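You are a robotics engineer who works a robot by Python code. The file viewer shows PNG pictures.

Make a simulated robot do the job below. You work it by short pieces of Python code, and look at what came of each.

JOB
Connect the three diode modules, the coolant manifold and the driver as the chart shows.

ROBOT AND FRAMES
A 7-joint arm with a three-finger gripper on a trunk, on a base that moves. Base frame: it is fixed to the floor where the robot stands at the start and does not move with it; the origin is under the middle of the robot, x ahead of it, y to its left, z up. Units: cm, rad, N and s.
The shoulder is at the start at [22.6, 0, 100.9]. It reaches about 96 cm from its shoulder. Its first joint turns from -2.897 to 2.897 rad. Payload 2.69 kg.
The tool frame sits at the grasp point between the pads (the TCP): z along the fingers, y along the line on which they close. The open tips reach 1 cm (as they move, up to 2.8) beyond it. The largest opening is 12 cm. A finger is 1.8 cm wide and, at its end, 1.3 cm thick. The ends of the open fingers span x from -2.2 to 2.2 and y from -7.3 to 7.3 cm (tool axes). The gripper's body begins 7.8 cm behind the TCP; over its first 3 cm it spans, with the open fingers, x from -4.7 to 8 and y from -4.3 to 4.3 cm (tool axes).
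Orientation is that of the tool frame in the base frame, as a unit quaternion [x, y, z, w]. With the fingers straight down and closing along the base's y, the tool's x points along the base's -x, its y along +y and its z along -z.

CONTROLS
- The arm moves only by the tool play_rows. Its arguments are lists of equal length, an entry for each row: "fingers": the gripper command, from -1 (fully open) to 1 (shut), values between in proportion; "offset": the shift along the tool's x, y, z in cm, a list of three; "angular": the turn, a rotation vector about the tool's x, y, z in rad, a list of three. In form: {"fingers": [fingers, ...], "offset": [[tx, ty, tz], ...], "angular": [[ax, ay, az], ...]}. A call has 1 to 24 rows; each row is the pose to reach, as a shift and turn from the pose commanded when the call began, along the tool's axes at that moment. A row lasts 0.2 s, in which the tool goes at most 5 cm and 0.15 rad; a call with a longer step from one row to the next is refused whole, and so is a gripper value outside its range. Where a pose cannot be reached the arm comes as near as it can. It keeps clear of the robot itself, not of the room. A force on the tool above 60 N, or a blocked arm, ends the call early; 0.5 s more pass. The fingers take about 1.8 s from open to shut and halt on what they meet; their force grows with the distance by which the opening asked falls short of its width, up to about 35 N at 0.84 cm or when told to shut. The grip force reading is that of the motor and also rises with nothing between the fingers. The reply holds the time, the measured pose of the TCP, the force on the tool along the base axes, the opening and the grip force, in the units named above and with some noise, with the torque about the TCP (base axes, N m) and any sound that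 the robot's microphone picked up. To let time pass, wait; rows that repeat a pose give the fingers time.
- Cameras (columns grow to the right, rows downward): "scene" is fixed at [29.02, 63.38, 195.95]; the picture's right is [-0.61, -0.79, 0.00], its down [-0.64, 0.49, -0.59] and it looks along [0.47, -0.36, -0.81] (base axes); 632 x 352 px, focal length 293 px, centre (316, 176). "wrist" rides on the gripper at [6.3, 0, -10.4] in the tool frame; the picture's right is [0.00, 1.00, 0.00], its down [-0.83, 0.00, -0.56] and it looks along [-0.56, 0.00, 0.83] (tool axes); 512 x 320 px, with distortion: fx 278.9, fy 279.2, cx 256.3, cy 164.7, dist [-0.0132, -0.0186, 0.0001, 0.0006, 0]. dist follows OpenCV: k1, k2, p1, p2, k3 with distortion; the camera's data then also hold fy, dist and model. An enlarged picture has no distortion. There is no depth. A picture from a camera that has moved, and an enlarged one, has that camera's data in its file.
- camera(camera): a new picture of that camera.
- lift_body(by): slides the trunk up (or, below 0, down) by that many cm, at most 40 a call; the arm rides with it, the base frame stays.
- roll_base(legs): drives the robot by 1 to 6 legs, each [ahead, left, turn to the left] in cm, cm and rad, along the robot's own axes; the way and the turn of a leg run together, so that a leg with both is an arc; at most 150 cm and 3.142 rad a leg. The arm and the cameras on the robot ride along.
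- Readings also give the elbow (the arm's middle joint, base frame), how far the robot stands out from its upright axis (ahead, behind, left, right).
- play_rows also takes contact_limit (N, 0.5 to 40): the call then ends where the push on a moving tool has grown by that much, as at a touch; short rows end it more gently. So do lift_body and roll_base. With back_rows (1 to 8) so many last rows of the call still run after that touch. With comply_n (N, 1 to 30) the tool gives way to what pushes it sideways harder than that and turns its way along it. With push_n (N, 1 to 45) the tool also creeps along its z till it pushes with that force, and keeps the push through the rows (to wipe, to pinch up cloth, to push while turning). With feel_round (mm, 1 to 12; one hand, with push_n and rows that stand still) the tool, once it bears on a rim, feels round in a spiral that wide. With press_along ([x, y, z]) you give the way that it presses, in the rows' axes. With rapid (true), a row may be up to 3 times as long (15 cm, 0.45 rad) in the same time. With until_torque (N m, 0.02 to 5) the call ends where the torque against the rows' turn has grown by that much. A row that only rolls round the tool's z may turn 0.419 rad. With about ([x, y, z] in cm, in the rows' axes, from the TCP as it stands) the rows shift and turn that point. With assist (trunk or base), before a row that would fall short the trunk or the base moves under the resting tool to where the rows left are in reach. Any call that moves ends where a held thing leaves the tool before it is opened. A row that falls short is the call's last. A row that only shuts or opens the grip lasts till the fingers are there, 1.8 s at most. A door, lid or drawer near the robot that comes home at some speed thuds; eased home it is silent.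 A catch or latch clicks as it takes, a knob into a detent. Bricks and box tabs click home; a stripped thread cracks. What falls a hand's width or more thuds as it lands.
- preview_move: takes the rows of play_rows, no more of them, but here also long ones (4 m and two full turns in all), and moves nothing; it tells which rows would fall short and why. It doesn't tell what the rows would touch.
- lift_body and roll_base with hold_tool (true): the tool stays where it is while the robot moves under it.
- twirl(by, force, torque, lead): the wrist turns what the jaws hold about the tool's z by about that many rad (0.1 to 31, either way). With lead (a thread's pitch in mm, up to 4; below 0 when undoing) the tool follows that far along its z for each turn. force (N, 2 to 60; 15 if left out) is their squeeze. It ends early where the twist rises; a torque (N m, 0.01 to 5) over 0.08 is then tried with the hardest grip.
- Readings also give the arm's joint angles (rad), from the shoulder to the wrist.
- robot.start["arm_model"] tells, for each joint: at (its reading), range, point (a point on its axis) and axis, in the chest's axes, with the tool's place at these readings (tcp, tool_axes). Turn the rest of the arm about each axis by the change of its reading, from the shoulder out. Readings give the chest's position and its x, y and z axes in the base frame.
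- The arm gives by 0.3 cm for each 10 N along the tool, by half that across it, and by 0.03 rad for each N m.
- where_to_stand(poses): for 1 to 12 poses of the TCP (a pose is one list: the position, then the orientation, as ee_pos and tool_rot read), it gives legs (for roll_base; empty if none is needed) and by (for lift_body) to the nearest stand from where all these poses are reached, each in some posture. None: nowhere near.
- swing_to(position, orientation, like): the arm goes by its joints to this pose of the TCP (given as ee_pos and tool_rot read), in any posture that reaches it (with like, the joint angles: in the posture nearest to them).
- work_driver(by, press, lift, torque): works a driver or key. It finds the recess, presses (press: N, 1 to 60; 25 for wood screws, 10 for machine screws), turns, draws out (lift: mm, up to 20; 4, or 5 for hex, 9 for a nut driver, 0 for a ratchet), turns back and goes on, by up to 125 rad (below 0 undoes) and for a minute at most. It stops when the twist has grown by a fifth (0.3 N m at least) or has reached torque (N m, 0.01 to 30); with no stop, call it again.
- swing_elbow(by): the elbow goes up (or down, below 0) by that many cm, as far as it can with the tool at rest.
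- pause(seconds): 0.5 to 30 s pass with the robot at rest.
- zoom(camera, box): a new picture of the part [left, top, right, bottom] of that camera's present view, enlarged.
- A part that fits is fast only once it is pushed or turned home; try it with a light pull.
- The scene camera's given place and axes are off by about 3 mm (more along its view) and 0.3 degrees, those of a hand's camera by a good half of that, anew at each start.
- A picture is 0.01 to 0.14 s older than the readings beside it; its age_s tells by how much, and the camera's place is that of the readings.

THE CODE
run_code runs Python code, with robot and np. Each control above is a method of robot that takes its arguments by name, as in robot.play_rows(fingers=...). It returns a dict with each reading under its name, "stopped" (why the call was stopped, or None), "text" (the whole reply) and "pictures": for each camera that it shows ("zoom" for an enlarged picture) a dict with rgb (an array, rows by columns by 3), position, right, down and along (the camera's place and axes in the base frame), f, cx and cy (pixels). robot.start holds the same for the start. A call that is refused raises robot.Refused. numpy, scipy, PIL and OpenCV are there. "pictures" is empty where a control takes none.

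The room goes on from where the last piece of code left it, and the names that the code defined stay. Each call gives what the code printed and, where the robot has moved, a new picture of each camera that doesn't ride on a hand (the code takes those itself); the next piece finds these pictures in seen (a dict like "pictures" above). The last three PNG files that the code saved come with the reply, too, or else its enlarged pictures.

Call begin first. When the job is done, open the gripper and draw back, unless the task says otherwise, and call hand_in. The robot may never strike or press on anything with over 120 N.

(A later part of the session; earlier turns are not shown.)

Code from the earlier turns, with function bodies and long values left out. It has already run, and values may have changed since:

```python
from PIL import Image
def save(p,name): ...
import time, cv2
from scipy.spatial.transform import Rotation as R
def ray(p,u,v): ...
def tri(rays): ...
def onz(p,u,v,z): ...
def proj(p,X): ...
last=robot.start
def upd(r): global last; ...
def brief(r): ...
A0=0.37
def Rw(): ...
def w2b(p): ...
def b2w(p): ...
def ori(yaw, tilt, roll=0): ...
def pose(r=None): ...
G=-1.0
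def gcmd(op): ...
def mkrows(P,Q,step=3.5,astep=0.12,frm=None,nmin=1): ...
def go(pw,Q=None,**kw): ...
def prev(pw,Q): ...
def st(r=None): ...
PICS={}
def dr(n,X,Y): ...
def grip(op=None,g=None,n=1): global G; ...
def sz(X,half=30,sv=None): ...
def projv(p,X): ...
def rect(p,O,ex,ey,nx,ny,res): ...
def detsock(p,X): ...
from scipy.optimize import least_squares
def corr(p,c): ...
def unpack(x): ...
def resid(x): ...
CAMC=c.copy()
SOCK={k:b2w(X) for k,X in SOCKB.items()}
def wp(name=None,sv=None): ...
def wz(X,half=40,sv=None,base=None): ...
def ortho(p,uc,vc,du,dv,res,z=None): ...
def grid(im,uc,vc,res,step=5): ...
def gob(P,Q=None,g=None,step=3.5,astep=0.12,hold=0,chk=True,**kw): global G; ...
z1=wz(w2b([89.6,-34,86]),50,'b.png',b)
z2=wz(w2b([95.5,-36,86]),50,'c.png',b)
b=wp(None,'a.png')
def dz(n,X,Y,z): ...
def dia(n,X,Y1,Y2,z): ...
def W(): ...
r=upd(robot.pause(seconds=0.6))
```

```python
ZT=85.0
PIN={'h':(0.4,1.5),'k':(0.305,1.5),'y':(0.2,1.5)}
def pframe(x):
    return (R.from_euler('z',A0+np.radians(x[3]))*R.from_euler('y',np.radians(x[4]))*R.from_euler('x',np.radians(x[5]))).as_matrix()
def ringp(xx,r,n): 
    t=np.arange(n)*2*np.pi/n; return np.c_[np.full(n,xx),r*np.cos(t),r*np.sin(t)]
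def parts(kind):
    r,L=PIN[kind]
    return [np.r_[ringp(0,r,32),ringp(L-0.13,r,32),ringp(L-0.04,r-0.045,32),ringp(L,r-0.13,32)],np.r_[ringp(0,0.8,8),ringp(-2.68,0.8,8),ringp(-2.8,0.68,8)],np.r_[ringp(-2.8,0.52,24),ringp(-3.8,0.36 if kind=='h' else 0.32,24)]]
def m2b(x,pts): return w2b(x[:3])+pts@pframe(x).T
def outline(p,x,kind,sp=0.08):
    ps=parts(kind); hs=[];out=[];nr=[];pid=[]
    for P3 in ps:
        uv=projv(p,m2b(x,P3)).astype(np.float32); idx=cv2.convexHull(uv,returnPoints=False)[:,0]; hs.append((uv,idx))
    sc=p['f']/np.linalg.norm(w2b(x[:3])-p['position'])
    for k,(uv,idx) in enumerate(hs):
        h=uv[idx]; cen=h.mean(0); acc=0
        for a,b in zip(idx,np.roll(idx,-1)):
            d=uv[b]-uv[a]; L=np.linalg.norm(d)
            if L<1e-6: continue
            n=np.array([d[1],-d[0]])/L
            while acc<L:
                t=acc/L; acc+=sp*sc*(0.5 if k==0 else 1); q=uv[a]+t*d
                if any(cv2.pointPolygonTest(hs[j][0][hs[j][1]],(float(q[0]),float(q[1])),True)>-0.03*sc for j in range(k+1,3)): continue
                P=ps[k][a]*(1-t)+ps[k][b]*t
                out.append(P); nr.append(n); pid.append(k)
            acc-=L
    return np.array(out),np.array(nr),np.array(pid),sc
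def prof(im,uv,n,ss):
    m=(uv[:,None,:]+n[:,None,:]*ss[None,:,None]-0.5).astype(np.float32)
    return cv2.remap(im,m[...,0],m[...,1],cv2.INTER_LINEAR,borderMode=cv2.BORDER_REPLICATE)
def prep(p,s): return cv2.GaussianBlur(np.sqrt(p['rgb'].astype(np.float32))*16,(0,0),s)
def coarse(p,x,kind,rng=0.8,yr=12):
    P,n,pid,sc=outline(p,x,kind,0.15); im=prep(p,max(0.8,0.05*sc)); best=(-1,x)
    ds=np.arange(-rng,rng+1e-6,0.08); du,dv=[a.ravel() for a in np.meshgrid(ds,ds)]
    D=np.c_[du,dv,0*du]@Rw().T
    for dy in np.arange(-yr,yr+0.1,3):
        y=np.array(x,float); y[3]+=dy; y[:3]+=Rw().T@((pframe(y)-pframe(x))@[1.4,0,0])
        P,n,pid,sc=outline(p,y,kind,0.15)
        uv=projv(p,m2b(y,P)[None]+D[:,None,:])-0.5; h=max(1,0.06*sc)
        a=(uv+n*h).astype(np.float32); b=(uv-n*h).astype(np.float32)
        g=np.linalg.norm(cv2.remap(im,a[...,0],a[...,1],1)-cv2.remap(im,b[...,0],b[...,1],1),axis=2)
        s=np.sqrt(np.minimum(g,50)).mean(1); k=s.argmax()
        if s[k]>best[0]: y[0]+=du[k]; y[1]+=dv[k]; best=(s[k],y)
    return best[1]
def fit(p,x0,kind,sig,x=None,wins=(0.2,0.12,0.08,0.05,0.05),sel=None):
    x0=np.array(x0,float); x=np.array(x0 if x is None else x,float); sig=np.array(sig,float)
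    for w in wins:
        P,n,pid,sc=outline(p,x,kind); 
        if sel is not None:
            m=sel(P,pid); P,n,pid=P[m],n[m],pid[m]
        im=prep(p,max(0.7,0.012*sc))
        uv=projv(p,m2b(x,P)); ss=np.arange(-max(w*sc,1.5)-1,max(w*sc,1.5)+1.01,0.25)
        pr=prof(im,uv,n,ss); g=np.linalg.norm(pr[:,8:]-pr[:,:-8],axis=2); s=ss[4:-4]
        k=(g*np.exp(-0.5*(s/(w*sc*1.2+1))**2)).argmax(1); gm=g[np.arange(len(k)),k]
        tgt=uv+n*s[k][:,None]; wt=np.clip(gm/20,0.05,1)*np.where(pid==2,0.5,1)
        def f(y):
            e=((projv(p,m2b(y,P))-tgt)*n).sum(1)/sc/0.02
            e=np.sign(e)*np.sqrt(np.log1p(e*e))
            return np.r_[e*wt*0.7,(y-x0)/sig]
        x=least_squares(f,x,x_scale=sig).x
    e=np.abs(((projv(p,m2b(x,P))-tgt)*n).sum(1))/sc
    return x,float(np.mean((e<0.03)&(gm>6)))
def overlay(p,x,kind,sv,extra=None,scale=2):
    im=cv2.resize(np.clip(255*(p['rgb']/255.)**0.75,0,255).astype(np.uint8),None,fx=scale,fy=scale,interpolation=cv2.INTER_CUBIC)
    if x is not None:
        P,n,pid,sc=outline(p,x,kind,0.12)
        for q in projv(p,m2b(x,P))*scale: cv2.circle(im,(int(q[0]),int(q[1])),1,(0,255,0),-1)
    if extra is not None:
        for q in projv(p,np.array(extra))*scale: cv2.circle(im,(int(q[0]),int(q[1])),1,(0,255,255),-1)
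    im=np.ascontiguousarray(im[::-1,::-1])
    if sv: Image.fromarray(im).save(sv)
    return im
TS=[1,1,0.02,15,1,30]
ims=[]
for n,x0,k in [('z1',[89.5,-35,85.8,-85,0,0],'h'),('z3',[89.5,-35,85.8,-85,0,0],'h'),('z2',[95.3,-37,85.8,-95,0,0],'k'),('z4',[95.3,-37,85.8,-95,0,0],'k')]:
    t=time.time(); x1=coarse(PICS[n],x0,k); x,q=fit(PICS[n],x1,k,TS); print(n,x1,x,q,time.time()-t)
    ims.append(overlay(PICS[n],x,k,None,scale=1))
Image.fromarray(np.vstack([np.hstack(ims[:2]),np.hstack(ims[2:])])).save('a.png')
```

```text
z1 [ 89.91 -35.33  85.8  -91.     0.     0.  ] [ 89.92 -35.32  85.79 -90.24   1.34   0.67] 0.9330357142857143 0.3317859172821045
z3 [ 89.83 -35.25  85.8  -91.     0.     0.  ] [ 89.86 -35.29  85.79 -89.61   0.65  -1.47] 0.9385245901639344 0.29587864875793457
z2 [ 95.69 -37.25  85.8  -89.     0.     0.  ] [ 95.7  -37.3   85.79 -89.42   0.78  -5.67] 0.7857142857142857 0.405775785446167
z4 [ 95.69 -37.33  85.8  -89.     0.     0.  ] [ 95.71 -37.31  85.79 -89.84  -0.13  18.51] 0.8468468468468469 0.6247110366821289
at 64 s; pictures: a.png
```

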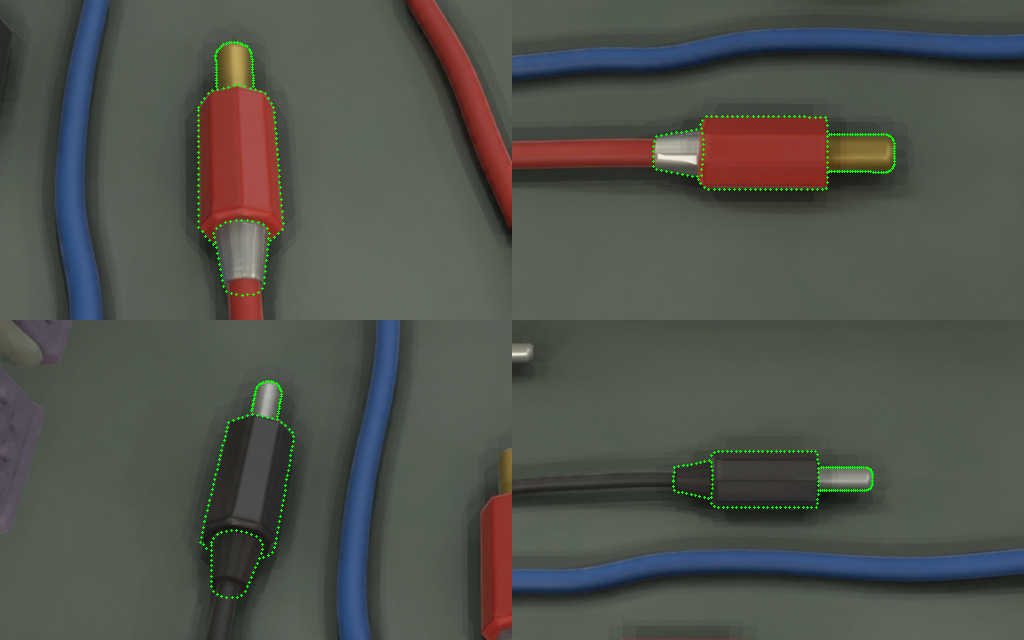

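```python
def fwd(yaw): return np.array([np.cos(np.radians(yaw)),np.sin(np.radians(yaw)),0])
def gz(tilt): return ZT+2.75*np.cos(np.radians(tilt))+2.2*abs(np.sin(np.radians(tilt)))
def gpose(x,tilt,d):
    P=np.array(x[:3])-d*fwd(x[3]); P[2]=gz(tilt); return P
def locate(x0,kind,sv=None,half=50,rng=0.8,yr=12,sig=None):
    z=wz(m2b(x0,np.array([-1.2,0,0])),half,base=camnow())
    x1=coarse(z,x0,kind,rng,yr); x,q=fit(z,x1,kind,TS if sig is None else sig); print('plug',x,'q %.2f'%q)
    return x,q,z
def camnow():
    p,q=pose(); M=q.as_matrix()
    return dict(position=p+M@[6.3,0,-10.4],right=M@[0,1,0],down=M@[-0.831,0,-0.556],along=M@[-0.556,0,0.831],f=278.9,fy=279.2,cx=256.3,cy=164.7,dist=np.array([-0.0132,-0.0186,0.0001,0.0006,0]))
def fine(P,Q,tol=0.05,n=3,**kw):
    for i in range(n):
        go(P,Q,hold=1,step=1.0,**kw)
        p,q=pose()
        if np.linalg.norm(b2w(p)-P)<tol and np.degrees((q.inv()*Q).magnitude())<0.3: break
x=np.array([89.9,-35.3,85.8,-90,0,0]); TILT=12; D=2.92
P=gpose(x,TILT,D); go(P+[0,0,3.5],ori(x[3],TILT),g=gcmd(4),hold=3); st()
x,q,z=locate(x,'h'); a=overlay(z,x,'h',None,scale=1)
P=gpose(x,TILT,D); Q=ori(x[3],TILT)
grip(2.4,n=2)
fine(P+[0,0,1.8],Q); st()
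go(P+[0,0,0.3],Q,step=0.3,contact_limit=4); st()
go(P+[0,0,0.03],Q,step=0.15,hold=1); st(); print(P)
wp(None,'b.png'); Image.fromarray(a).save('a.png')
```

```text
t 65.5 w [ 89.89 -32.48  91.54] yaw -90.0 tilt 12.1 roll -0.0 Fw [-0.46 -0.36  0.  ] open 3.96 gf 0.1 q [ 0.94  1.9  -1.67  1.41 -1.42  1.62 -1.12] elb [ 56. -40. 115.]
plug [ 89.83 -35.21  85.79 -90.09   1.18  -0.6 ] q 0.92
t 68.3 w [ 89.84 -32.12  90.08] yaw -90.5 tilt 12.1 roll -0.1 Fw [-0.04  0.45 -0.7 ] open 2.35 gf 0.0 q [ 0.94  1.89 -1.69  1.43 -1.43  1.6  -1.1 ] elb [ 56. -40. 114.]
t 69.9 w [ 89.83 -32.3   88.23] yaw -90.1 tilt 12.1 roll -0.2 Fw [ 0.41 -0.05 -0.4 ] open 2.35 gf 0.1 q [ 0.94  1.86 -1.71  1.44 -1.45  1.58 -1.1 ] elb [ 57. -40. 114.]
t 70.4 w [ 89.83 -32.33  88.24] yaw -90.1 tilt 11.8 roll 0.3 Fw [-0.5  -0.45 -0.5 ] open 2.35 gf 0.0 q [ 0.95  1.86 -1.7   1.45 -1.45  1.57 -1.09] elb [ 56. -41. 113.]
[ 89.83 -32.29  88.15]
at 70 s; pictures: scene, b.png, a.png
```

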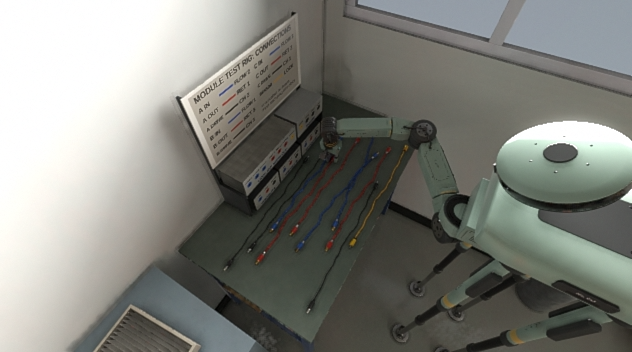

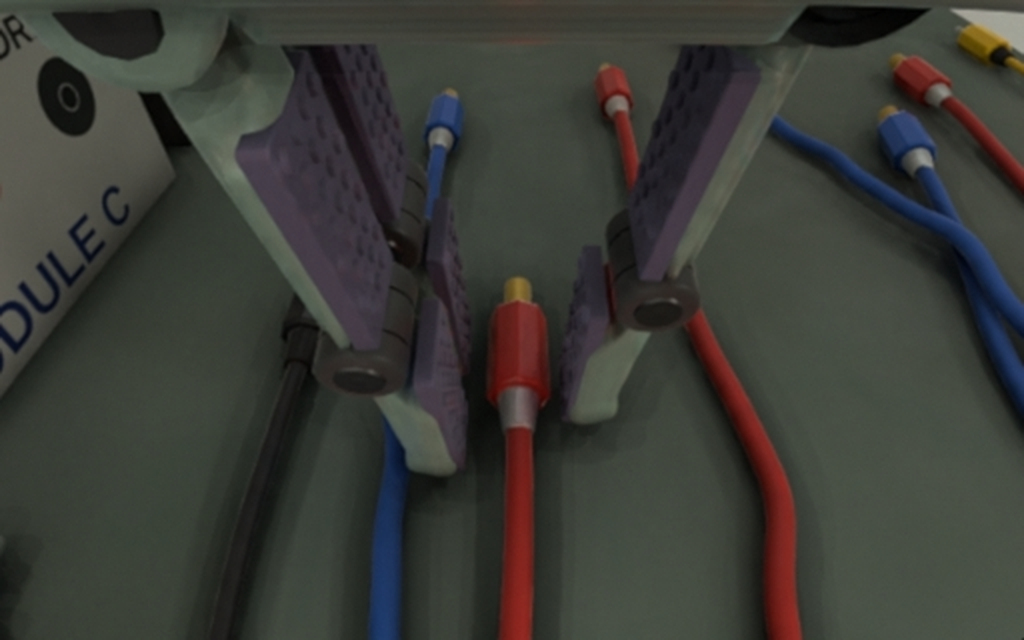

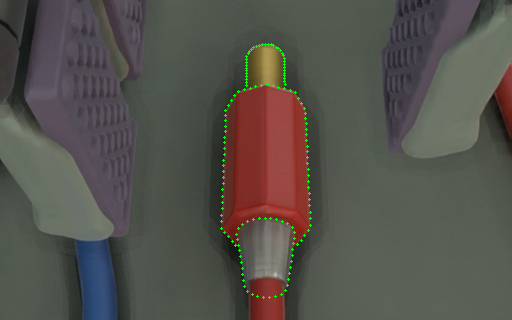

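```python
def rel(dw,n=1,hold=1,**kw):
    p,q=pose(); d=q.inv().apply(w2b(dw))
    o=[list(map(float,d*(i+1)/n)) for i in range(n)]; o+=[o[-1]]*hold
    r=upd(robot.play_rows(fingers=[G]*len(o),offset=o,angular=[[0,0,0]]*len(o),**kw))
    if r['stopped']: print('STOP:',r['stopped'])
    return r
def extra(r=None):
    r=r or last
    for l in r['text'].split('\n'):
        if l.split(':')[0] not in ('clock','ee_pos','tool_rot','contact_force','wrist_torque','opening','gripper_force','joint angles','elbow',"joints allow a turn about the tool's z of",'trunk travel left (down, up)','robot x, y, heading','stands out','chest position','chest axes'): print('  >>',l)
rel([0,0,-0.1],hold=2); st()
grip(1.25,n=3); st(); extra()
z=wz(m2b(x,np.array([-1.2,0,0])),50,'a.png',base=camnow())
grip(0.9,n=3); st(); extra()
z=wz(m2b(x,np.array([-1.2,0,0])),50,'b.png',base=camnow())
```

```text
t 71.1 w [ 89.89 -32.39  88.21] yaw -90.1 tilt 11.8 roll 0.3 Fw [-0.88  0.23  0.  ] open 2.35 gf 0.2 q [ 0.95  1.86 -1.7   1.45 -1.45  1.57 -1.09] elb [ 56. -41. 113.]
t 72.1 w [ 89.89 -32.39  88.2 ] yaw -90.1 tilt 11.8 roll 0.3 Fw [-0.26  0.42 -0.6 ] open 1.6 gf 9.7 q [ 0.95  1.86 -1.7   1.45 -1.45  1.57 -1.09] elb [ 56. -41. 113.]
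  >> mean force: [0.07, 0.2, 0.47]
t 73.1 w [ 89.89 -32.39  88.2 ] yaw -90.1 tilt 11.8 roll 0.3 Fw [0.89 0.08 1.1 ] open 1.6 gf 21.6 q [ 0.95  1.86 -1.7   1.45 -1.45  1.57 -1.09] elb [ 56. -41. 113.]
  >> mean force: [0.08, -0.16, 0.16]
at 73 s; pictures: scene, a.png, b.png
```

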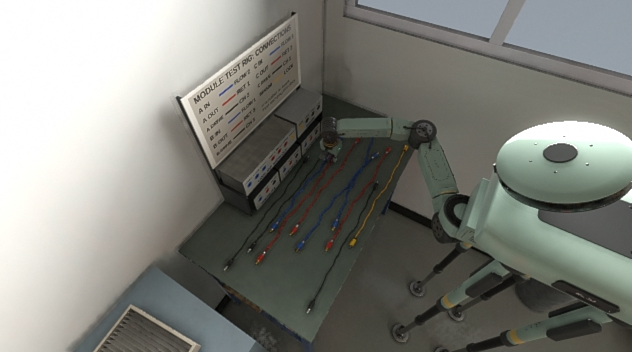

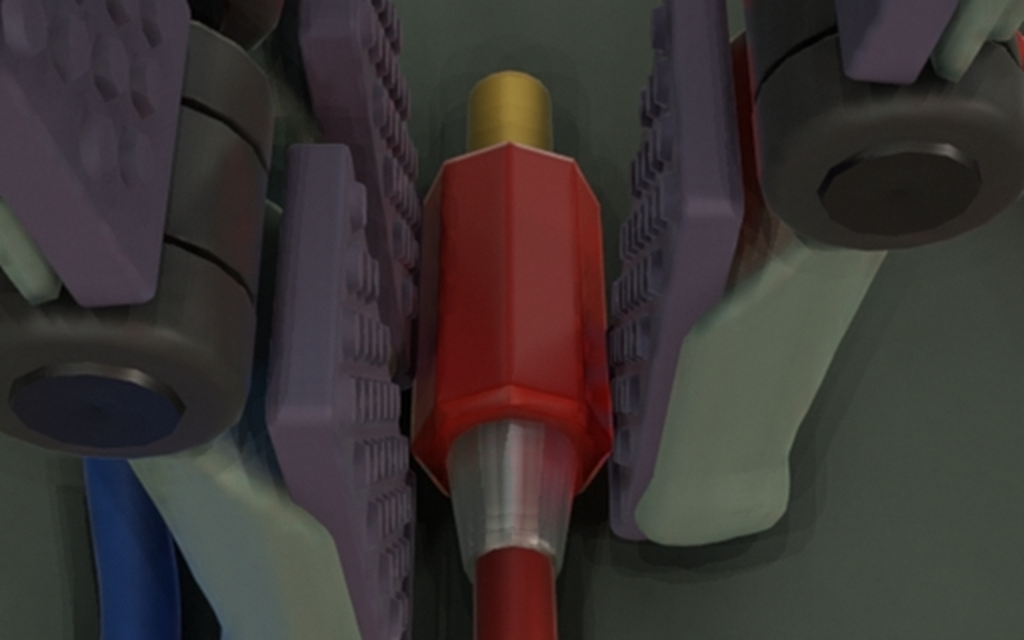

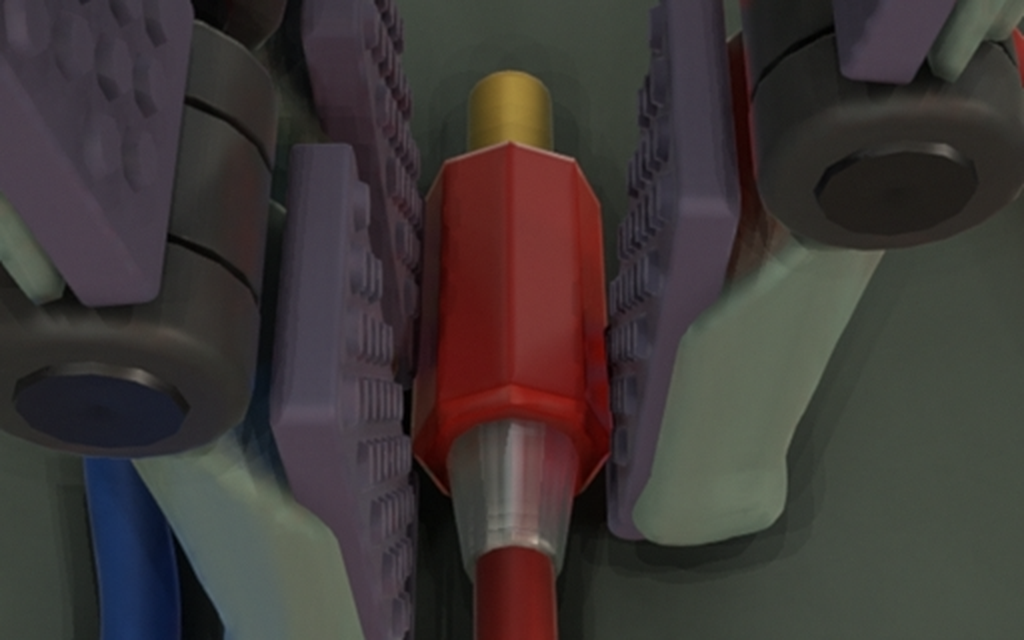

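```python
def to_tool(x,tool=None):
    p,q=tool or pose(); return q.inv().apply(w2b(x[:3])-p), q.inv()*R.from_matrix(pframe(x))
def from_tool(H,tool=None):
    p,q=tool or pose(); P=b2w(p+q.apply(H[0])); e=(R.from_euler('z',-A0)*q*H[1]).as_euler('ZYX',degrees=True)
    return np.r_[P,e]
def hstr(H):
    a=H[1].apply([1,0,0]); return 'F_tool %s pitch %.1f yaw %.1f tip %s'%(H[0],np.degrees(np.arctan2(a[2],-a[0])),np.degrees(np.arcsin(a[1])),H[0]+1.5*a)
HS=[0.1,0.1,0.1,4,4,30]
def inhand(H,kind,sig=HS,wins=(0.2,0.12,0.08,0.05,0.05)):
    x0=from_tool(H); z=wz(m2b(x0,np.array([-1.0,0,0])),50,base=camnow())
    x,q=fit(z,x0,kind,sig,wins=wins); H2=to_tool(x); print('hand',hstr(H2),'q %.2f'%q,'world',x)
    return H2,x,z
H=to_tool(x); print(hstr(H))
H,x,z=inhand(H,'h',sig=[0.3,0.3,0.02,5,1,30]); a=overlay(z,x,'h',None,scale=1)
grip(0.6,n=2); st()
rel([0,0,4],n=5); st(); extra()
H1,x,z=inhand(H,'h'); b=overlay(z,x,'h',None,scale=1)
Image.fromarray(np.hstack([a,b])).save('a.png')
sz(pose()[0],25,'b.png')
```

```text
F_tool [-2.27 -0.07  2.94] pitch 13.0 yaw 0.0 tip [-3.73 -0.07  3.27]
hand F_tool [-2.32 -0.07  2.95] pitch 12.6 yaw 0.4 tip [-3.79 -0.06  3.28] q 0.86 world [ 89.83 -35.27  85.78 -89.7    0.82  -0.83]
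t 73.7 w [ 89.89 -32.39  88.2 ] yaw -90.1 tilt 11.8 roll 0.3 Fw [-1.06  0.3   0.2 ] open 1.6 gf 21.6 q [ 0.95  1.86 -1.7   1.45 -1.45  1.57 -1.09] elb [ 56. -41. 113.]
t 75.0 w [ 89.87 -32.26  92.23] yaw -90.1 tilt 11.8 roll 0.3 Fw [0.27 0.43 0.3 ] open 1.6 gf 21.5 q [ 0.94  1.91 -1.66  1.42 -1.41  1.62 -1.12] elb [ 56. -40. 115.]
hand F_tool [-2.46 -0.04  3.19] pitch 11.7 yaw 0.5 tip [-3.93 -0.02  3.49] q 0.89 world [ 89.84 -35.32  89.61 -89.61  -0.1    1.68]
at 75 s; pictures: scene, a.png, b.png
```

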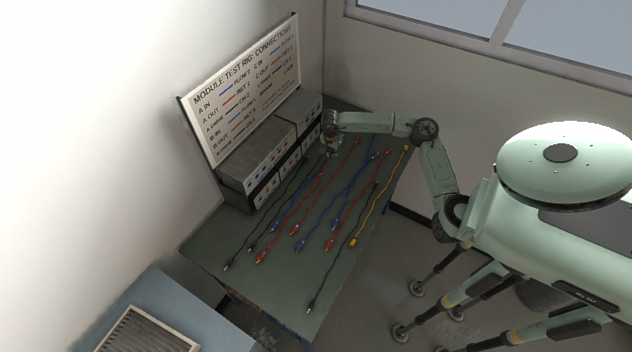

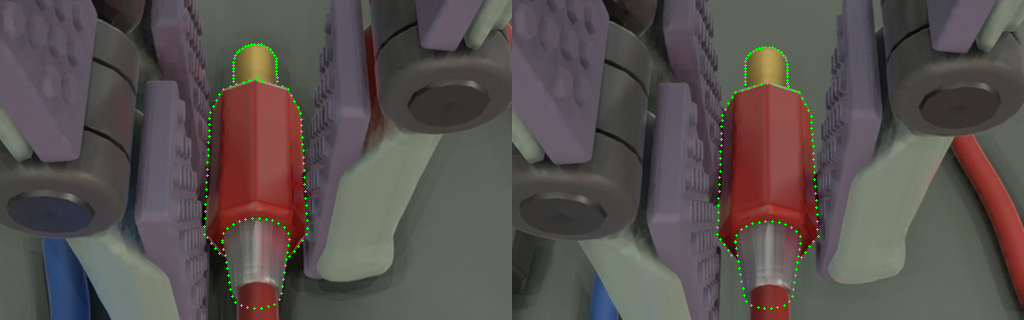

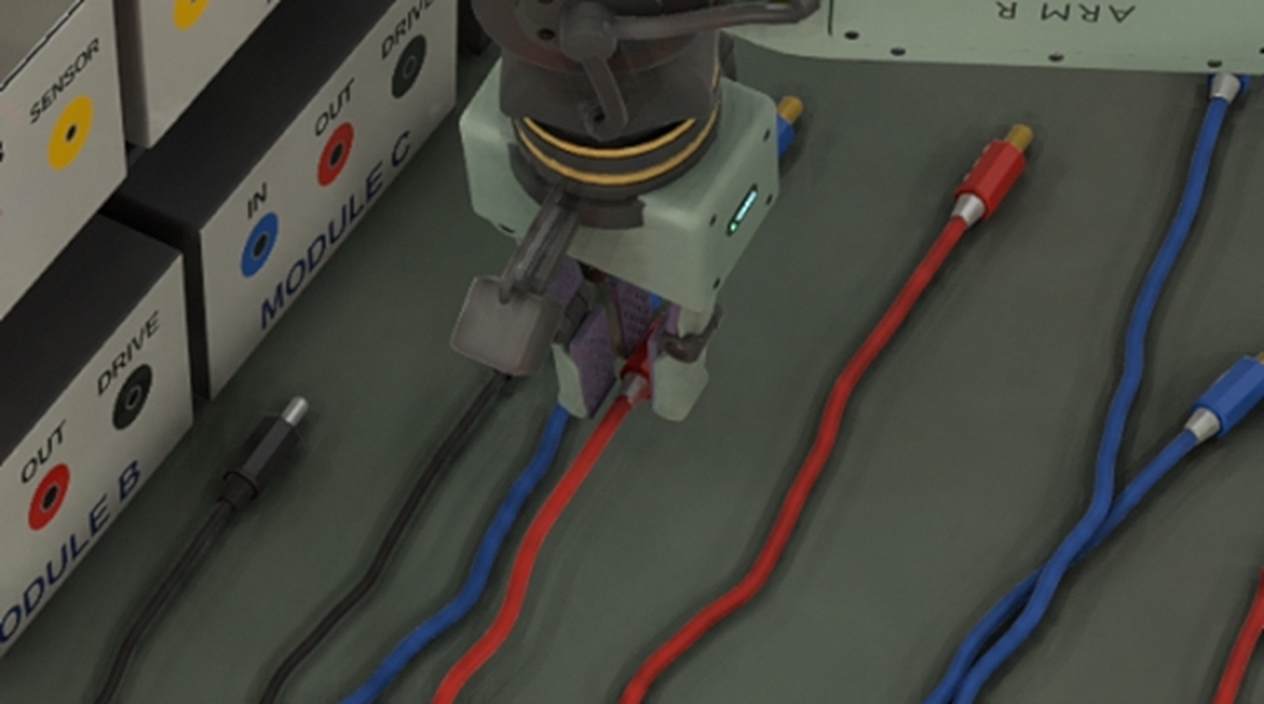

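```python
def fit(p,x0,kind,sig,x=None,wins=(0.2,0.12,0.08,0.05,0.05),sel=None,pri=None):
    x0=np.array(x0,float); x=np.array(x0 if x is None else x,float); sig=np.array(sig,float)
    for w in wins:
        P,n,pid,sc=outline(p,x,kind)
        if sel is not None:
            m=sel(P,pid); P,n,pid=P[m],n[m],pid[m]
        im=prep(p,max(0.7,0.012*sc))
        uv=projv(p,m2b(x,P)); ss=np.arange(-max(w*sc,1.5)-1,max(w*sc,1.5)+1.01,0.25)
        pr=prof(im,uv,n,ss); g=np.linalg.norm(pr[:,8:]-pr[:,:-8],axis=2); s=ss[4:-4]
        k=(g*np.exp(-0.5*(s/(w*sc*1.2+1))**2)).argmax(1); gm=g[np.arange(len(k)),k]
        tgt=uv+n*s[k][:,None]; wt=np.clip(gm/20,0.05,1)*np.where(pid==2,0.5,1)
        def f(y):
            e=((projv(p,m2b(y,P))-tgt)*n).sum(1)/sc/0.02
            e=np.sign(e)*np.sqrt(np.log1p(e*e))
            return np.r_[e*wt*0.7,(y-x0)/sig,pri(y) if pri else []]
        x=least_squares(f,x,x_scale=sig).x
    e=np.abs(((projv(p,m2b(x,P))-tgt)*n).sum(1))/sc
    return x,float(np.mean((e<0.03)&(gm>6)))
def inhand(H,kind,H0=None,wins=(0.3,0.2,0.12,0.08,0.05,0.05),half=50):
    H0=H0 or H; piv=np.array([-1.8,0,0]); z0=(H0[0]+H0[1].apply(piv))
    x0=from_tool(H); z=wz(m2b(x0,np.array([-0.5,0,0])),half,base=camnow()); p,q=pose()
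    def pri(y):
        d=q.inv().apply(m2b(y,piv)-p)-z0; return d/[0.05,0.1,0.008]
    x,ql=fit(z,x0,kind,[1,1,1,5,3,30],wins=wins,pri=pri,sel=lambda P,pid:P[:,0]>-3.6); H2=to_tool(x); print('hand',hstr(H2),'q %.2f'%ql,'world',x)
    return H2,x,z
def tool_for(H,F,yaw=0,pitch=0,roll=0):
    # tool pose that puts the plug front at F (work frame) with the given axis; tool y stays level
    a=H[1].apply([1,0,0]); Q=ori(0,np.degrees(np.arctan2(a[2],-a[0]))-pitch,0)
    aw=b2w(Q.apply(a)); Q=R.from_euler('z',np.radians(yaw)-np.arctan2(aw[1],aw[0]))*Q
    if roll: Q=R.from_rotvec(w2b(fwd(yaw))*np.radians(roll))*Q
    return np.array(F)-b2w(Q.apply(H[0])),Q
H0=H
go([91,-24,94],ori(-45,12),step=2,astep=0.08); st()
P,Q=tool_for(H,SOCK['BOUT']+[-4,0,0.5]); go(P,Q,step=2,astep=0.08,hold=1); st()
H,x,z=inhand(H,'h',H0); overlay(z,x,'h','a.png')
sz(pose()[0]+[-5,5,0],50,'b.png')
```

```text
STOP: stopped in row 9: the held thing left the tool; the commanded pose is now the measured one
t 77.2 w [ 90.78 -26.09  93.53] yaw -56.4 tilt 11.8 roll -0.1 Fw [ 0.84 -0.33 -0.1 ] open 0.88 gf 0.1 q [ 0.92  1.91 -1.59  1.52 -1.44  1.57 -1.56] elb [ 56. -40. 115.]
clock: 77.2
ee_pos: [94.07, 8.5, 93.53]
tool_rot: [0.301, 0.948, -0.032, 0.098]
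contact_force: [0.9, 0.0, -0.1]
wrist_torque: [-0.04, -0.01, 0.02]
opening: 0.88
gripper_force: 0.1
joint angles: [0.92, 1.911, -1.59, 1.52, -1.436, 1.573, -1.559]
elbow: [67.02, -16.56, 115.47]
joints allow a turn about the tool's z of: [4.538, -1.396]
trunk travel left (down, up): [-61.2, 0.1]
robot x, y, heading: [15.12, -9.89, 0.371]
stands out: [84.3, 30.6, 30.6, 32.4]
chest position: [26.83, -5.43, 103.38]
chest axes: [[0.9324, 0.3614, -0.0001], [-0.3614, 0.9324, 0.0001], [0.0001, -0.0001, 1.0]]
stopped in row 9: the held thing left the tool; the commanded pose is now the measured one
Traceback (most recent call last):
  File "code25", line 33, in <module>
    go([91,-24,94],ori(-45,12),step=2,astep=0.08); st()
    ~~^^^^^^^^^^^^^^^^^^^^^^^^^^^^^^^^^^^^^^^^^^^
  File "code5", line 33, in go
    def go(pw,Q=None,**kw): return gob(w2b(pw),Q,**kw)
                                   ~~~^^^^^^^^^^^^^^^^
  File "code16", line 16, in gob
    st(); print(r['text']); raise RuntimeError('move short by %.2f cm %.1f deg'%(e,ea))
                            ^^^^^^^^^^^^^^^^^^^^^^^^^^^^^^^^^^^^^^^^^^^^^^^^^^^^^^^^^^^
RuntimeError: move short by 2.16 cm 11.4 deg
at 77 s; pictures: scene
```

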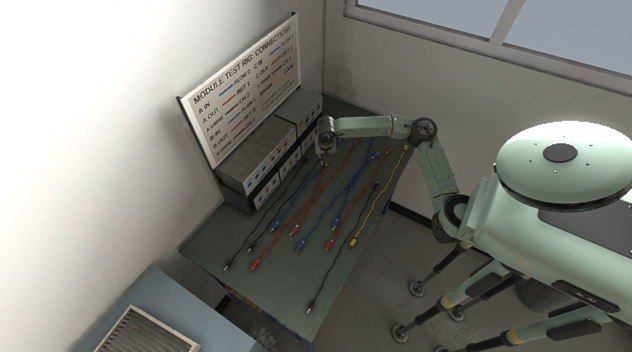

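```python
wp(None,'a.png')
def sview(sv='s.png',box=(215,100,425,330),res=0.1):
    z=robot.zoom(camera='scene',box=list(box))['pictures']['zoom']; z=corr(z,SCC)
    im=ortho(z,82,-18,54,116,res); im=np.clip(255*(im/255.)**0.7,0,255).astype(np.uint8)
    Image.fromarray(grid(im,82,-18,res,10)).save(sv); return z
SCC=np.zeros(6)
def smap(sv='s.png',res=0.09,uc=82,vc=-18,du=54,dv=116,boxes=None):
    out=None
    for box in boxes or [(270,95,450,195),(215,160,395,260),(195,235,375,335)]:
        z=corr(robot.zoom(camera='scene',box=list(box))['pictures']['zoom'],SCC)
        im=ortho(z,uc,vc,du,dv,res); m=cv2.dilate(((im[...,1].astype(int)-im[...,0]>150)&(im[...,2]<40)).astype(np.uint8),np.ones((7,7)))==0
        if out is None: out=np.zeros_like(im)
        out[m]=im[m]
    out=np.clip(255*(out/255.)**0.7,0,255).astype(np.uint8)
    Image.fromarray(grid(out,uc,vc,res,10)).save(sv); return out
smap('b.png');
```

```text
at 77 s; pictures: a.png, b.png
```

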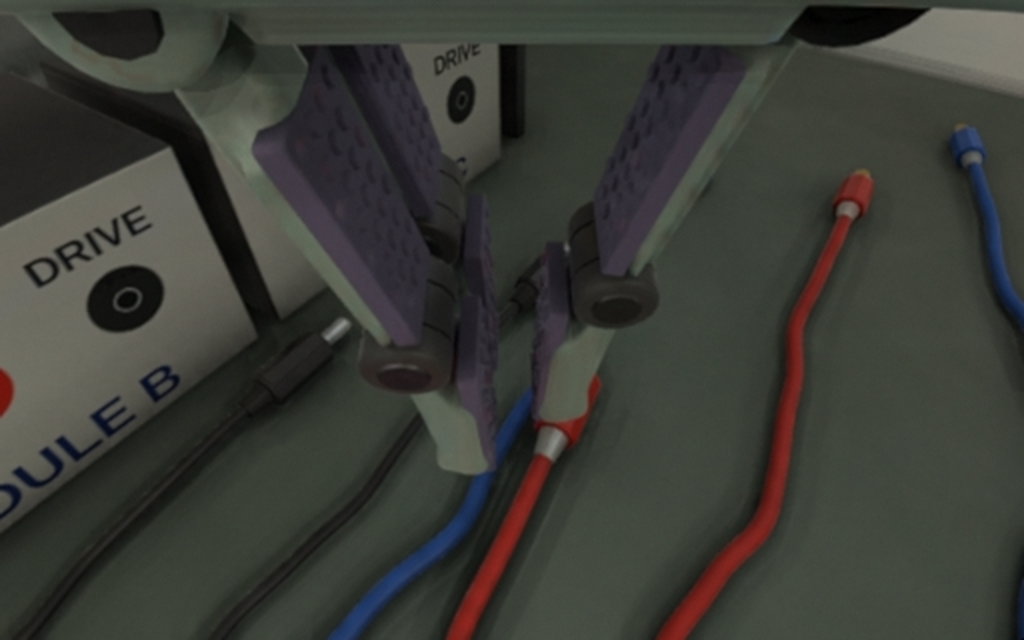

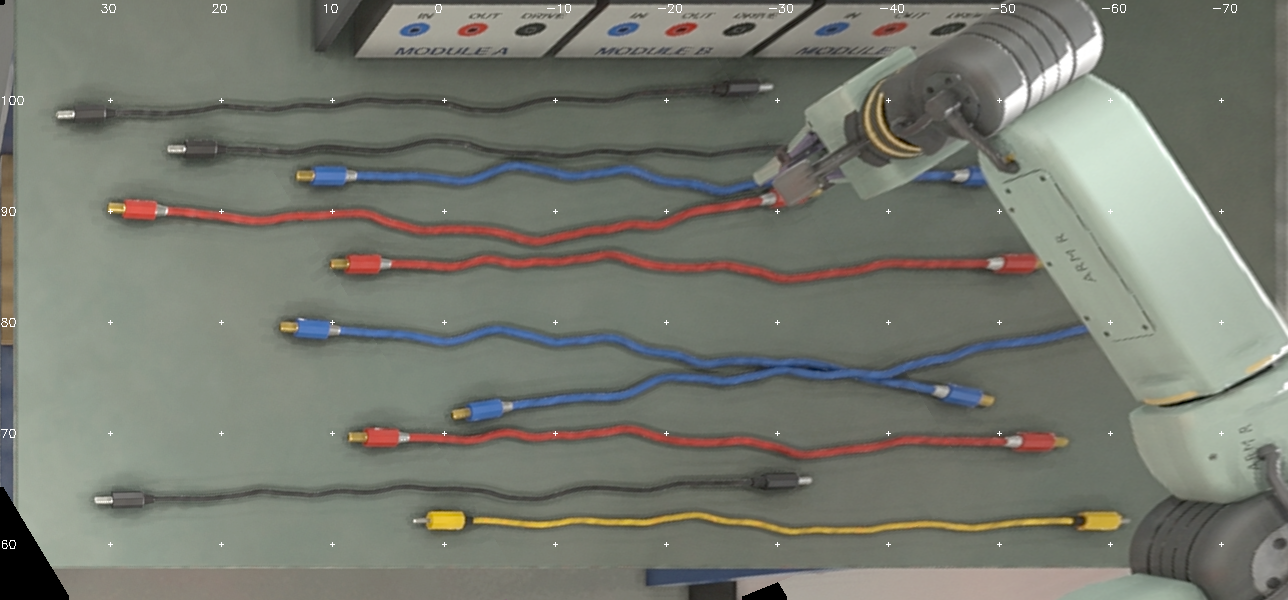

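```python
go([90,-28,101],ori(-30,12),g=gcmd(6))
go([95,-38,99],ori(0,25),hold=2); st()
b=wp('h1','a.png')
go([93,-42,101],ori(-30,22),hold=2); st()
b=wp('h2','b.png')
im=rect(PICS['h1'],w2b([104.1,-38,97]),w2b([0,-1,0]),np.array([0,0,-1.]),500,450,0.04)
im2=rect(corr(PICS['c3'],CAMC),w2b([104.1,-38,102]),w2b([0,-1,0]),np.array([0,0,-1.]),500,450,0.04)
o=np.ascontiguousarray(np.hstack([im,im2]))
for zz in range(88,112):
    for x0,zc in ((0,97),(500,102)):
        y=int(round((zc-zz)/0.04+224.5)); cv2.line(o,(x0+240,y),(x0+260,y),(255,255,0),1); cv2.putText(o,str(zz),(x0+262,y+4),0,0.35,(255,255,0),1)
Image.fromarray(o).save('c.png')
```

```text
t 80.0 w [ 95.04 -37.99  98.89] yaw 0.1 tilt 24.8 roll -0.3 Fw [-0.14 -0.37  0.3 ] open 5.98 gf 0.2 q [ 1.15  1.79 -1.39  1.41 -1.51  1.37 -2.84] elb [ 51. -45. 112.]
t 81.5 w [ 92.96 -41.88 100.97] yaw -30.2 tilt 22.3 roll 0.2 Fw [ 0.04  0.09 -0.4 ] open 5.98 gf 0.1 q [ 1.14  1.9  -1.45  1.37 -1.54  1.47 -2.35] elb [ 50. -44. 115.]
at 82 s; pictures: scene, a.png, b.png, c.png
```

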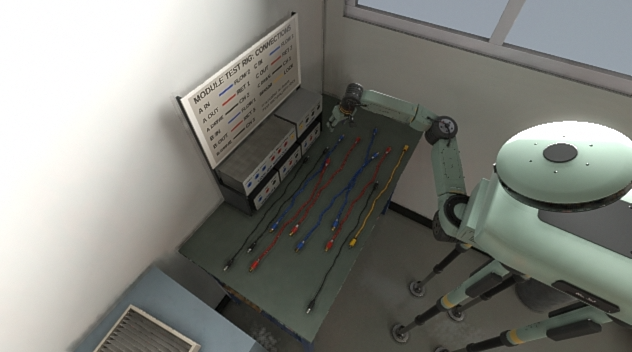

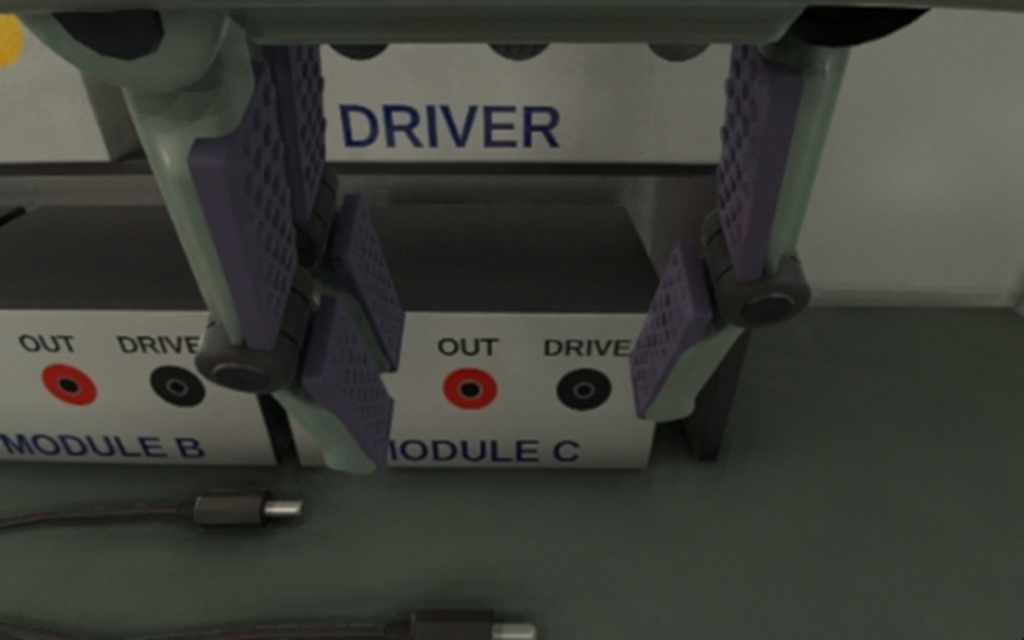

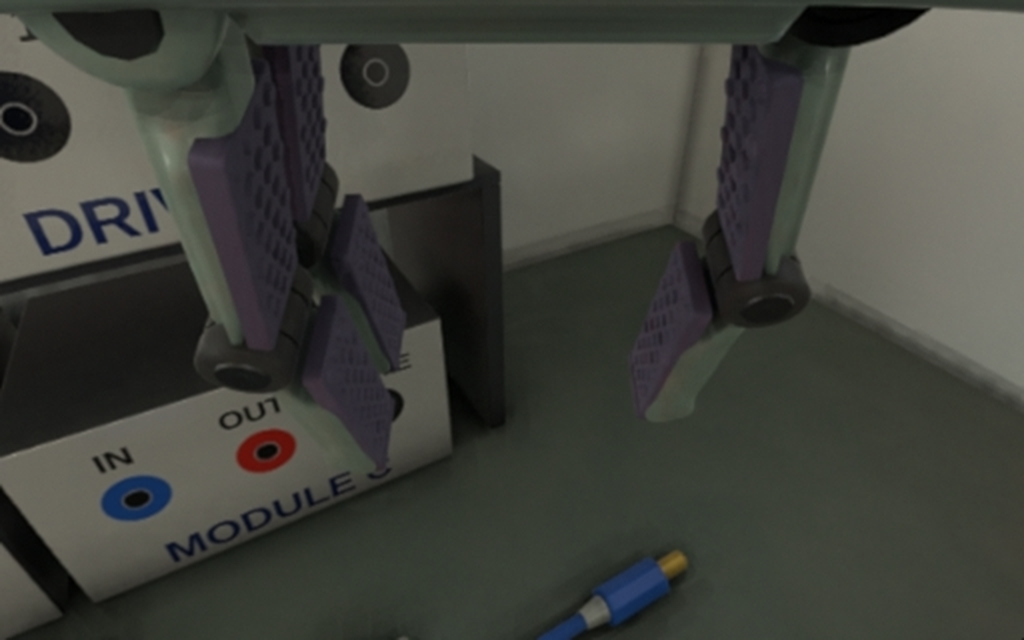

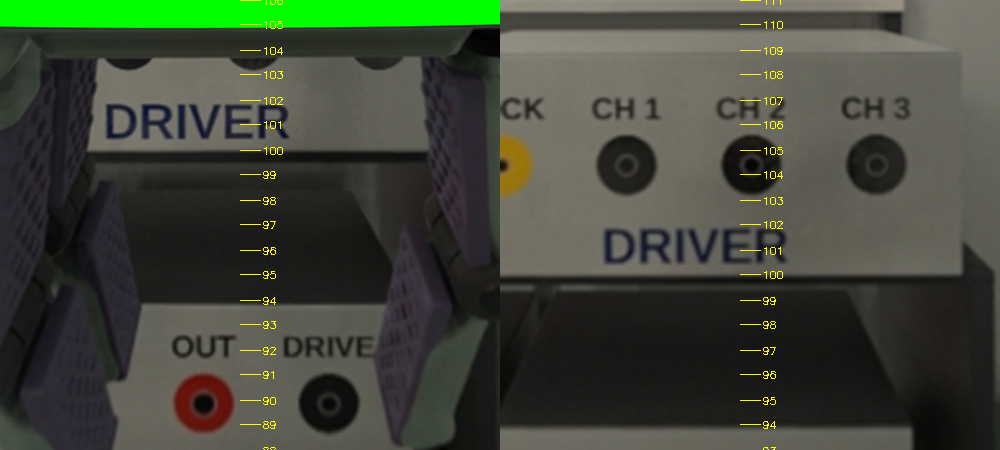

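```python
def hover(x,kind,tilt=0,d=2.55,op=2.6,h=3.5,rng=0.8,yr=12,sig=None):
    x=np.array(x,float)
    go(gpose(x,tilt,d)+[0,0,h+x[2]-85.8],ori(x[3],tilt),g=gcmd(op),hold=3)
    x,q,z=locate(x,kind,rng=rng,yr=yr,sig=sig)
    return x,q,z
def descend(x,tilt=0,d=2.55,clr=0.06,roll=0):
    P=gpose(x,tilt,d); Q=ori(x[3],tilt,roll)
    fine(P+[0,0,2.0],Q,tol=0.1,n=2)
    go(P+[0,0,0.5],Q,step=0.3,contact_limit=4)
    go(P+[0,0,clr],Q,step=0.2,hold=2,chk=False); st()
    return P
def take(x,kind,g=0.6):
    grip(g,n=4); st(); 
    H=to_tool(x); H=(H[0]*[1,0,1],H[1])
    x0=from_tool(H); z=wz(m2b(x0,np.array([-0.5,0,0])),50,base=camnow())
    x,q=fit(z,x0,kind,[0.2,0.2,0.005,4,1,30],sel=lambda P,pid:P[:,0]>-3.6); H=to_tool(x); print('hand',hstr(H),'q %.2f'%q)
    return H,x,z
def two(*ims,sv='a.png'): Image.fromarray(np.hstack(ims)).save(sv)
go([93,-35,97],ori(-90,0),g=gcmd(2.6))
x,q,z=hover([95.7,-37.3,85.8,-90,0,0],'k'); a=overlay(z,x,'k',None,scale=1)
assert q>0.6
descend(x)
H,x,z=take(x,'k'); H0=H; b=overlay(z,x,'k',None,scale=1)
rel([0,0,1.5],n=3); st()
H,x,z=inhand(H,'k',H0); two(a,b,overlay(z,x,'k',None,scale=1))
```

```text
plug [ 95.59 -37.27  85.8  -92.18   0.22 -33.04] q 0.56
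Traceback (most recent call last):
  File "code28", line 21, in <module>
    assert q>0.6
           ^^^^^
AssertionError
at 85 s; pictures: scene, 130_zoom.png
```

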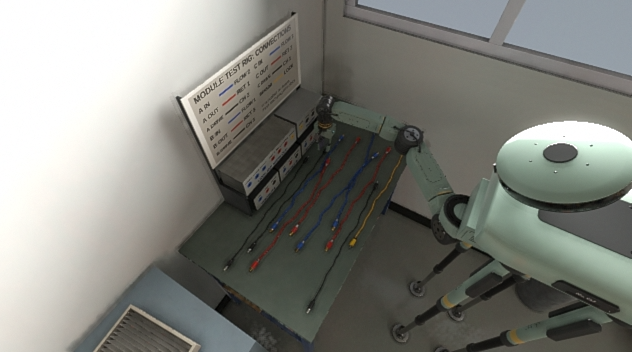

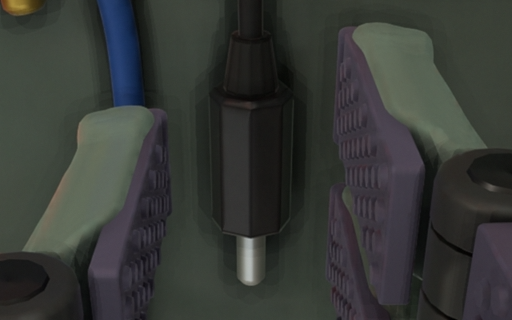

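```python
def score(p,x,kind,sel=None):
    P,n,pid,sc=outline(p,x,kind)
    if sel is not None:
        m=sel(P,pid); P,n,pid=P[m],n[m],pid[m]
    pr=prof(prep(p,0.8),projv(p,m2b(x,P)),n,np.array([-1.5,0,1.5]))
    g=np.maximum(np.linalg.norm(pr[:,2]-pr[:,0],axis=1),np.linalg.norm(pr[:,2]+pr[:,0]-2*pr[:,1],axis=1))
    return float(np.sqrt(np.minimum(g,40)).mean())
def mfit(p,x0,kind,sig,starts,**kw):
    res=[]
    for s in starts:
        y,q=fit(p,x0,kind,sig,x=s,**kw); res.append((score(p,y,kind,kw.get('sel')),q,y))
    res.sort(key=lambda t:-t[0]); return res
def locate(x0,kind,sv=None,half=50,rng=0.8,yr=12,sig=None,z=None):
    z=z or wz(m2b(x0,np.array([-1.2,0,0])),half,base=camnow())
    x1=coarse(z,x0,kind,rng,yr)
    res=mfit(z,x1,kind,TS if sig is None else sig,[x1+[0,0,0,dy,0,r] for dy in (-2,0,2) for r in (0,15,30)],wins=(0.12,0.08,0.05,0.04))
    s,q,x=res[0]; print('plug',x,'q %.2f s %.2f'%(q,s),'| next yaws',[round(r[2][3],1) for r in res[1:4]])
    return x,q,z
x,q,z=locate([95.7,-37.3,85.8,-90,0,0],'k',z=z); overlay(z,x,'k','a.png');
```

```text
plug [ 95.64 -37.27  85.8  -94.32   0.4   17.66] q 0.58 s 4.10 | next yaws [np.float64(-94.2), np.float64(-94.3), np.float64(-94.3)]
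at 85 s; pictures: a.png
```

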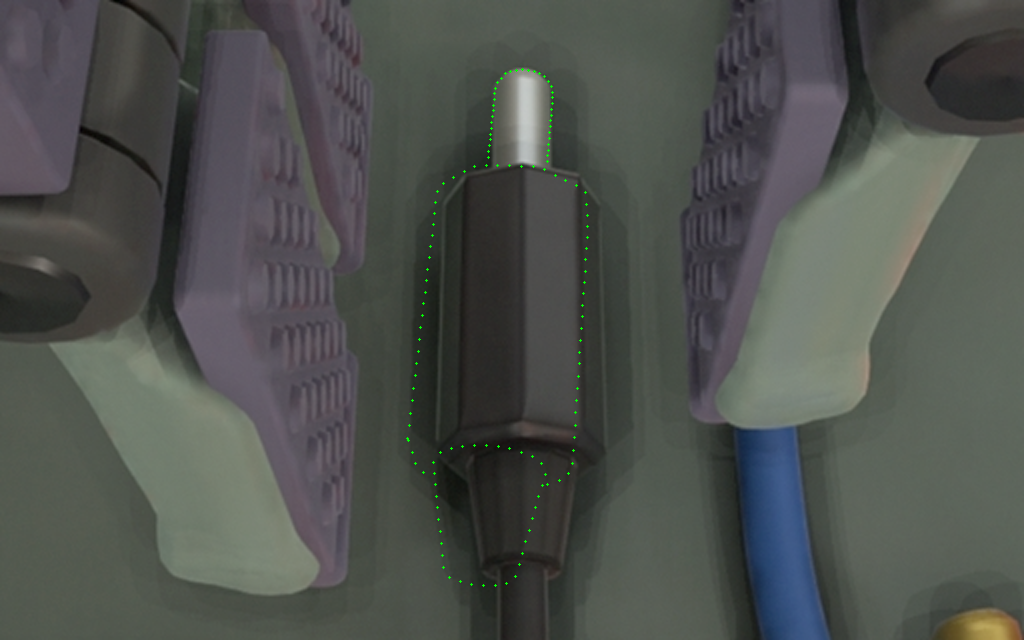

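```python
_outline0=outline if '_outline0' not in globals() else _outline0
def outline(p,x,kind,sp=0.08):
    P,n,pid,sc=_outline0(p,x,kind,sp)
    M=pframe(x); c=M.T@(p['position']-w2b(x[:3])); Ps=[P];ns=[n];ids=[pid]
    for k in range(8):
        t=k*np.pi/4
        if all(c[1]*np.cos(t+s)+c[2]*np.sin(t+s)>0.74+0.8 for s in (-np.pi/8,np.pi/8)):
            xs=np.arange(-2.55,-0.1,sp*2); Q=np.c_[xs,np.full(len(xs),0.8*np.cos(t)),np.full(len(xs),0.8*np.sin(t))]
            uv=projv(p,m2b(x,Q)); d=uv[-1]-uv[0]; d/=np.linalg.norm(d)
            Ps.append(Q); ns.append(np.tile([d[1],-d[0]],(len(xs),1))); ids.append(np.full(len(xs),3))
    return np.vstack(Ps),np.vstack(ns),np.concatenate(ids),sc
def resp(im,uv,n,h=1.5):
    f=lambda q:cv2.remap(im,(q[...,0]-0.5).astype(np.float32),(q[...,1]-0.5).astype(np.float32),1,borderMode=cv2.BORDER_REPLICATE)
    a,b,c=f(uv-n*h),f(uv),f(uv+n*h)
    return np.maximum(np.linalg.norm(c-a,axis=-1),np.linalg.norm(a+c-2*b,axis=-1))
def refine(p,x,kind,yr=7,sel=None,rolls=(0,7.5,15,22.5,30,37.5),pr=(0,)):
    im=prep(p,0.8); best=(-1,x); M=pframe(x)
    ds=np.arange(-0.09,0.091,0.015); a,b=[t.ravel() for t in np.meshgrid(ds,ds)]; Dm=np.outer(a,M[:,0])+np.outer(b,w2b(fwd(x[3]+90)))
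    for r in rolls:
        y0=np.array(x,float); y0[5]=r; P,n,pid,sc=outline(p,y0,kind,0.1)
        if sel is not None:
            m=sel(P,pid); P,n,pid=P[m],n[m],pid[m]
        for dp in pr:
          for dy in np.arange(-yr,yr+0.01,0.5):
            y=y0.copy(); y[3]+=dy; y[4]+=dp; y[:3]-=Rw().T@((pframe(y)-pframe(y0))@[0.8,0,0])
            uv=projv(p,m2b(y,P)[None]+Dm[:,None,:]); g=np.sqrt(np.minimum(resp(im,uv,n),30)); s=g[:,pid<3].mean(1)+0.3*(g[:,pid==3].mean(1) if (pid==3).any() else 0); k=s.argmax()
            if s[k]>best[0]: y[:3]+=Rw().T@Dm[k]; best=(s[k],y)
    return best[1],best[0]
def locate(x0,kind,sv=None,half=50,rng=0.8,yr=12,sig=None,z=None):
    z=z or wz(m2b(x0,np.array([-1.2,0,0])),half,base=camnow())
    x1=coarse(z,x0,kind,rng,yr); x2,s=refine(z,x1,kind)
    x,q=fit(z,x2,kind,[0.1,0.1,0.005,1,1,5] if sig is None else sig,wins=(0.04,0.03)); print('plug',x,'q %.2f s %.2f'%(q,s))
    return x,q,z
t=time.time(); x,q,z=locate([95.7,-37.3,85.8,-90,0,0],'k',z=z); print(time.time()-t); overlay(z,x,'k','a.png');
```

```text
plug [ 95.56 -37.27  85.8  -90.24   0.08   0.25] q 0.90 s 5.94
1.3348612785339355
at 85 s; pictures: a.png
```

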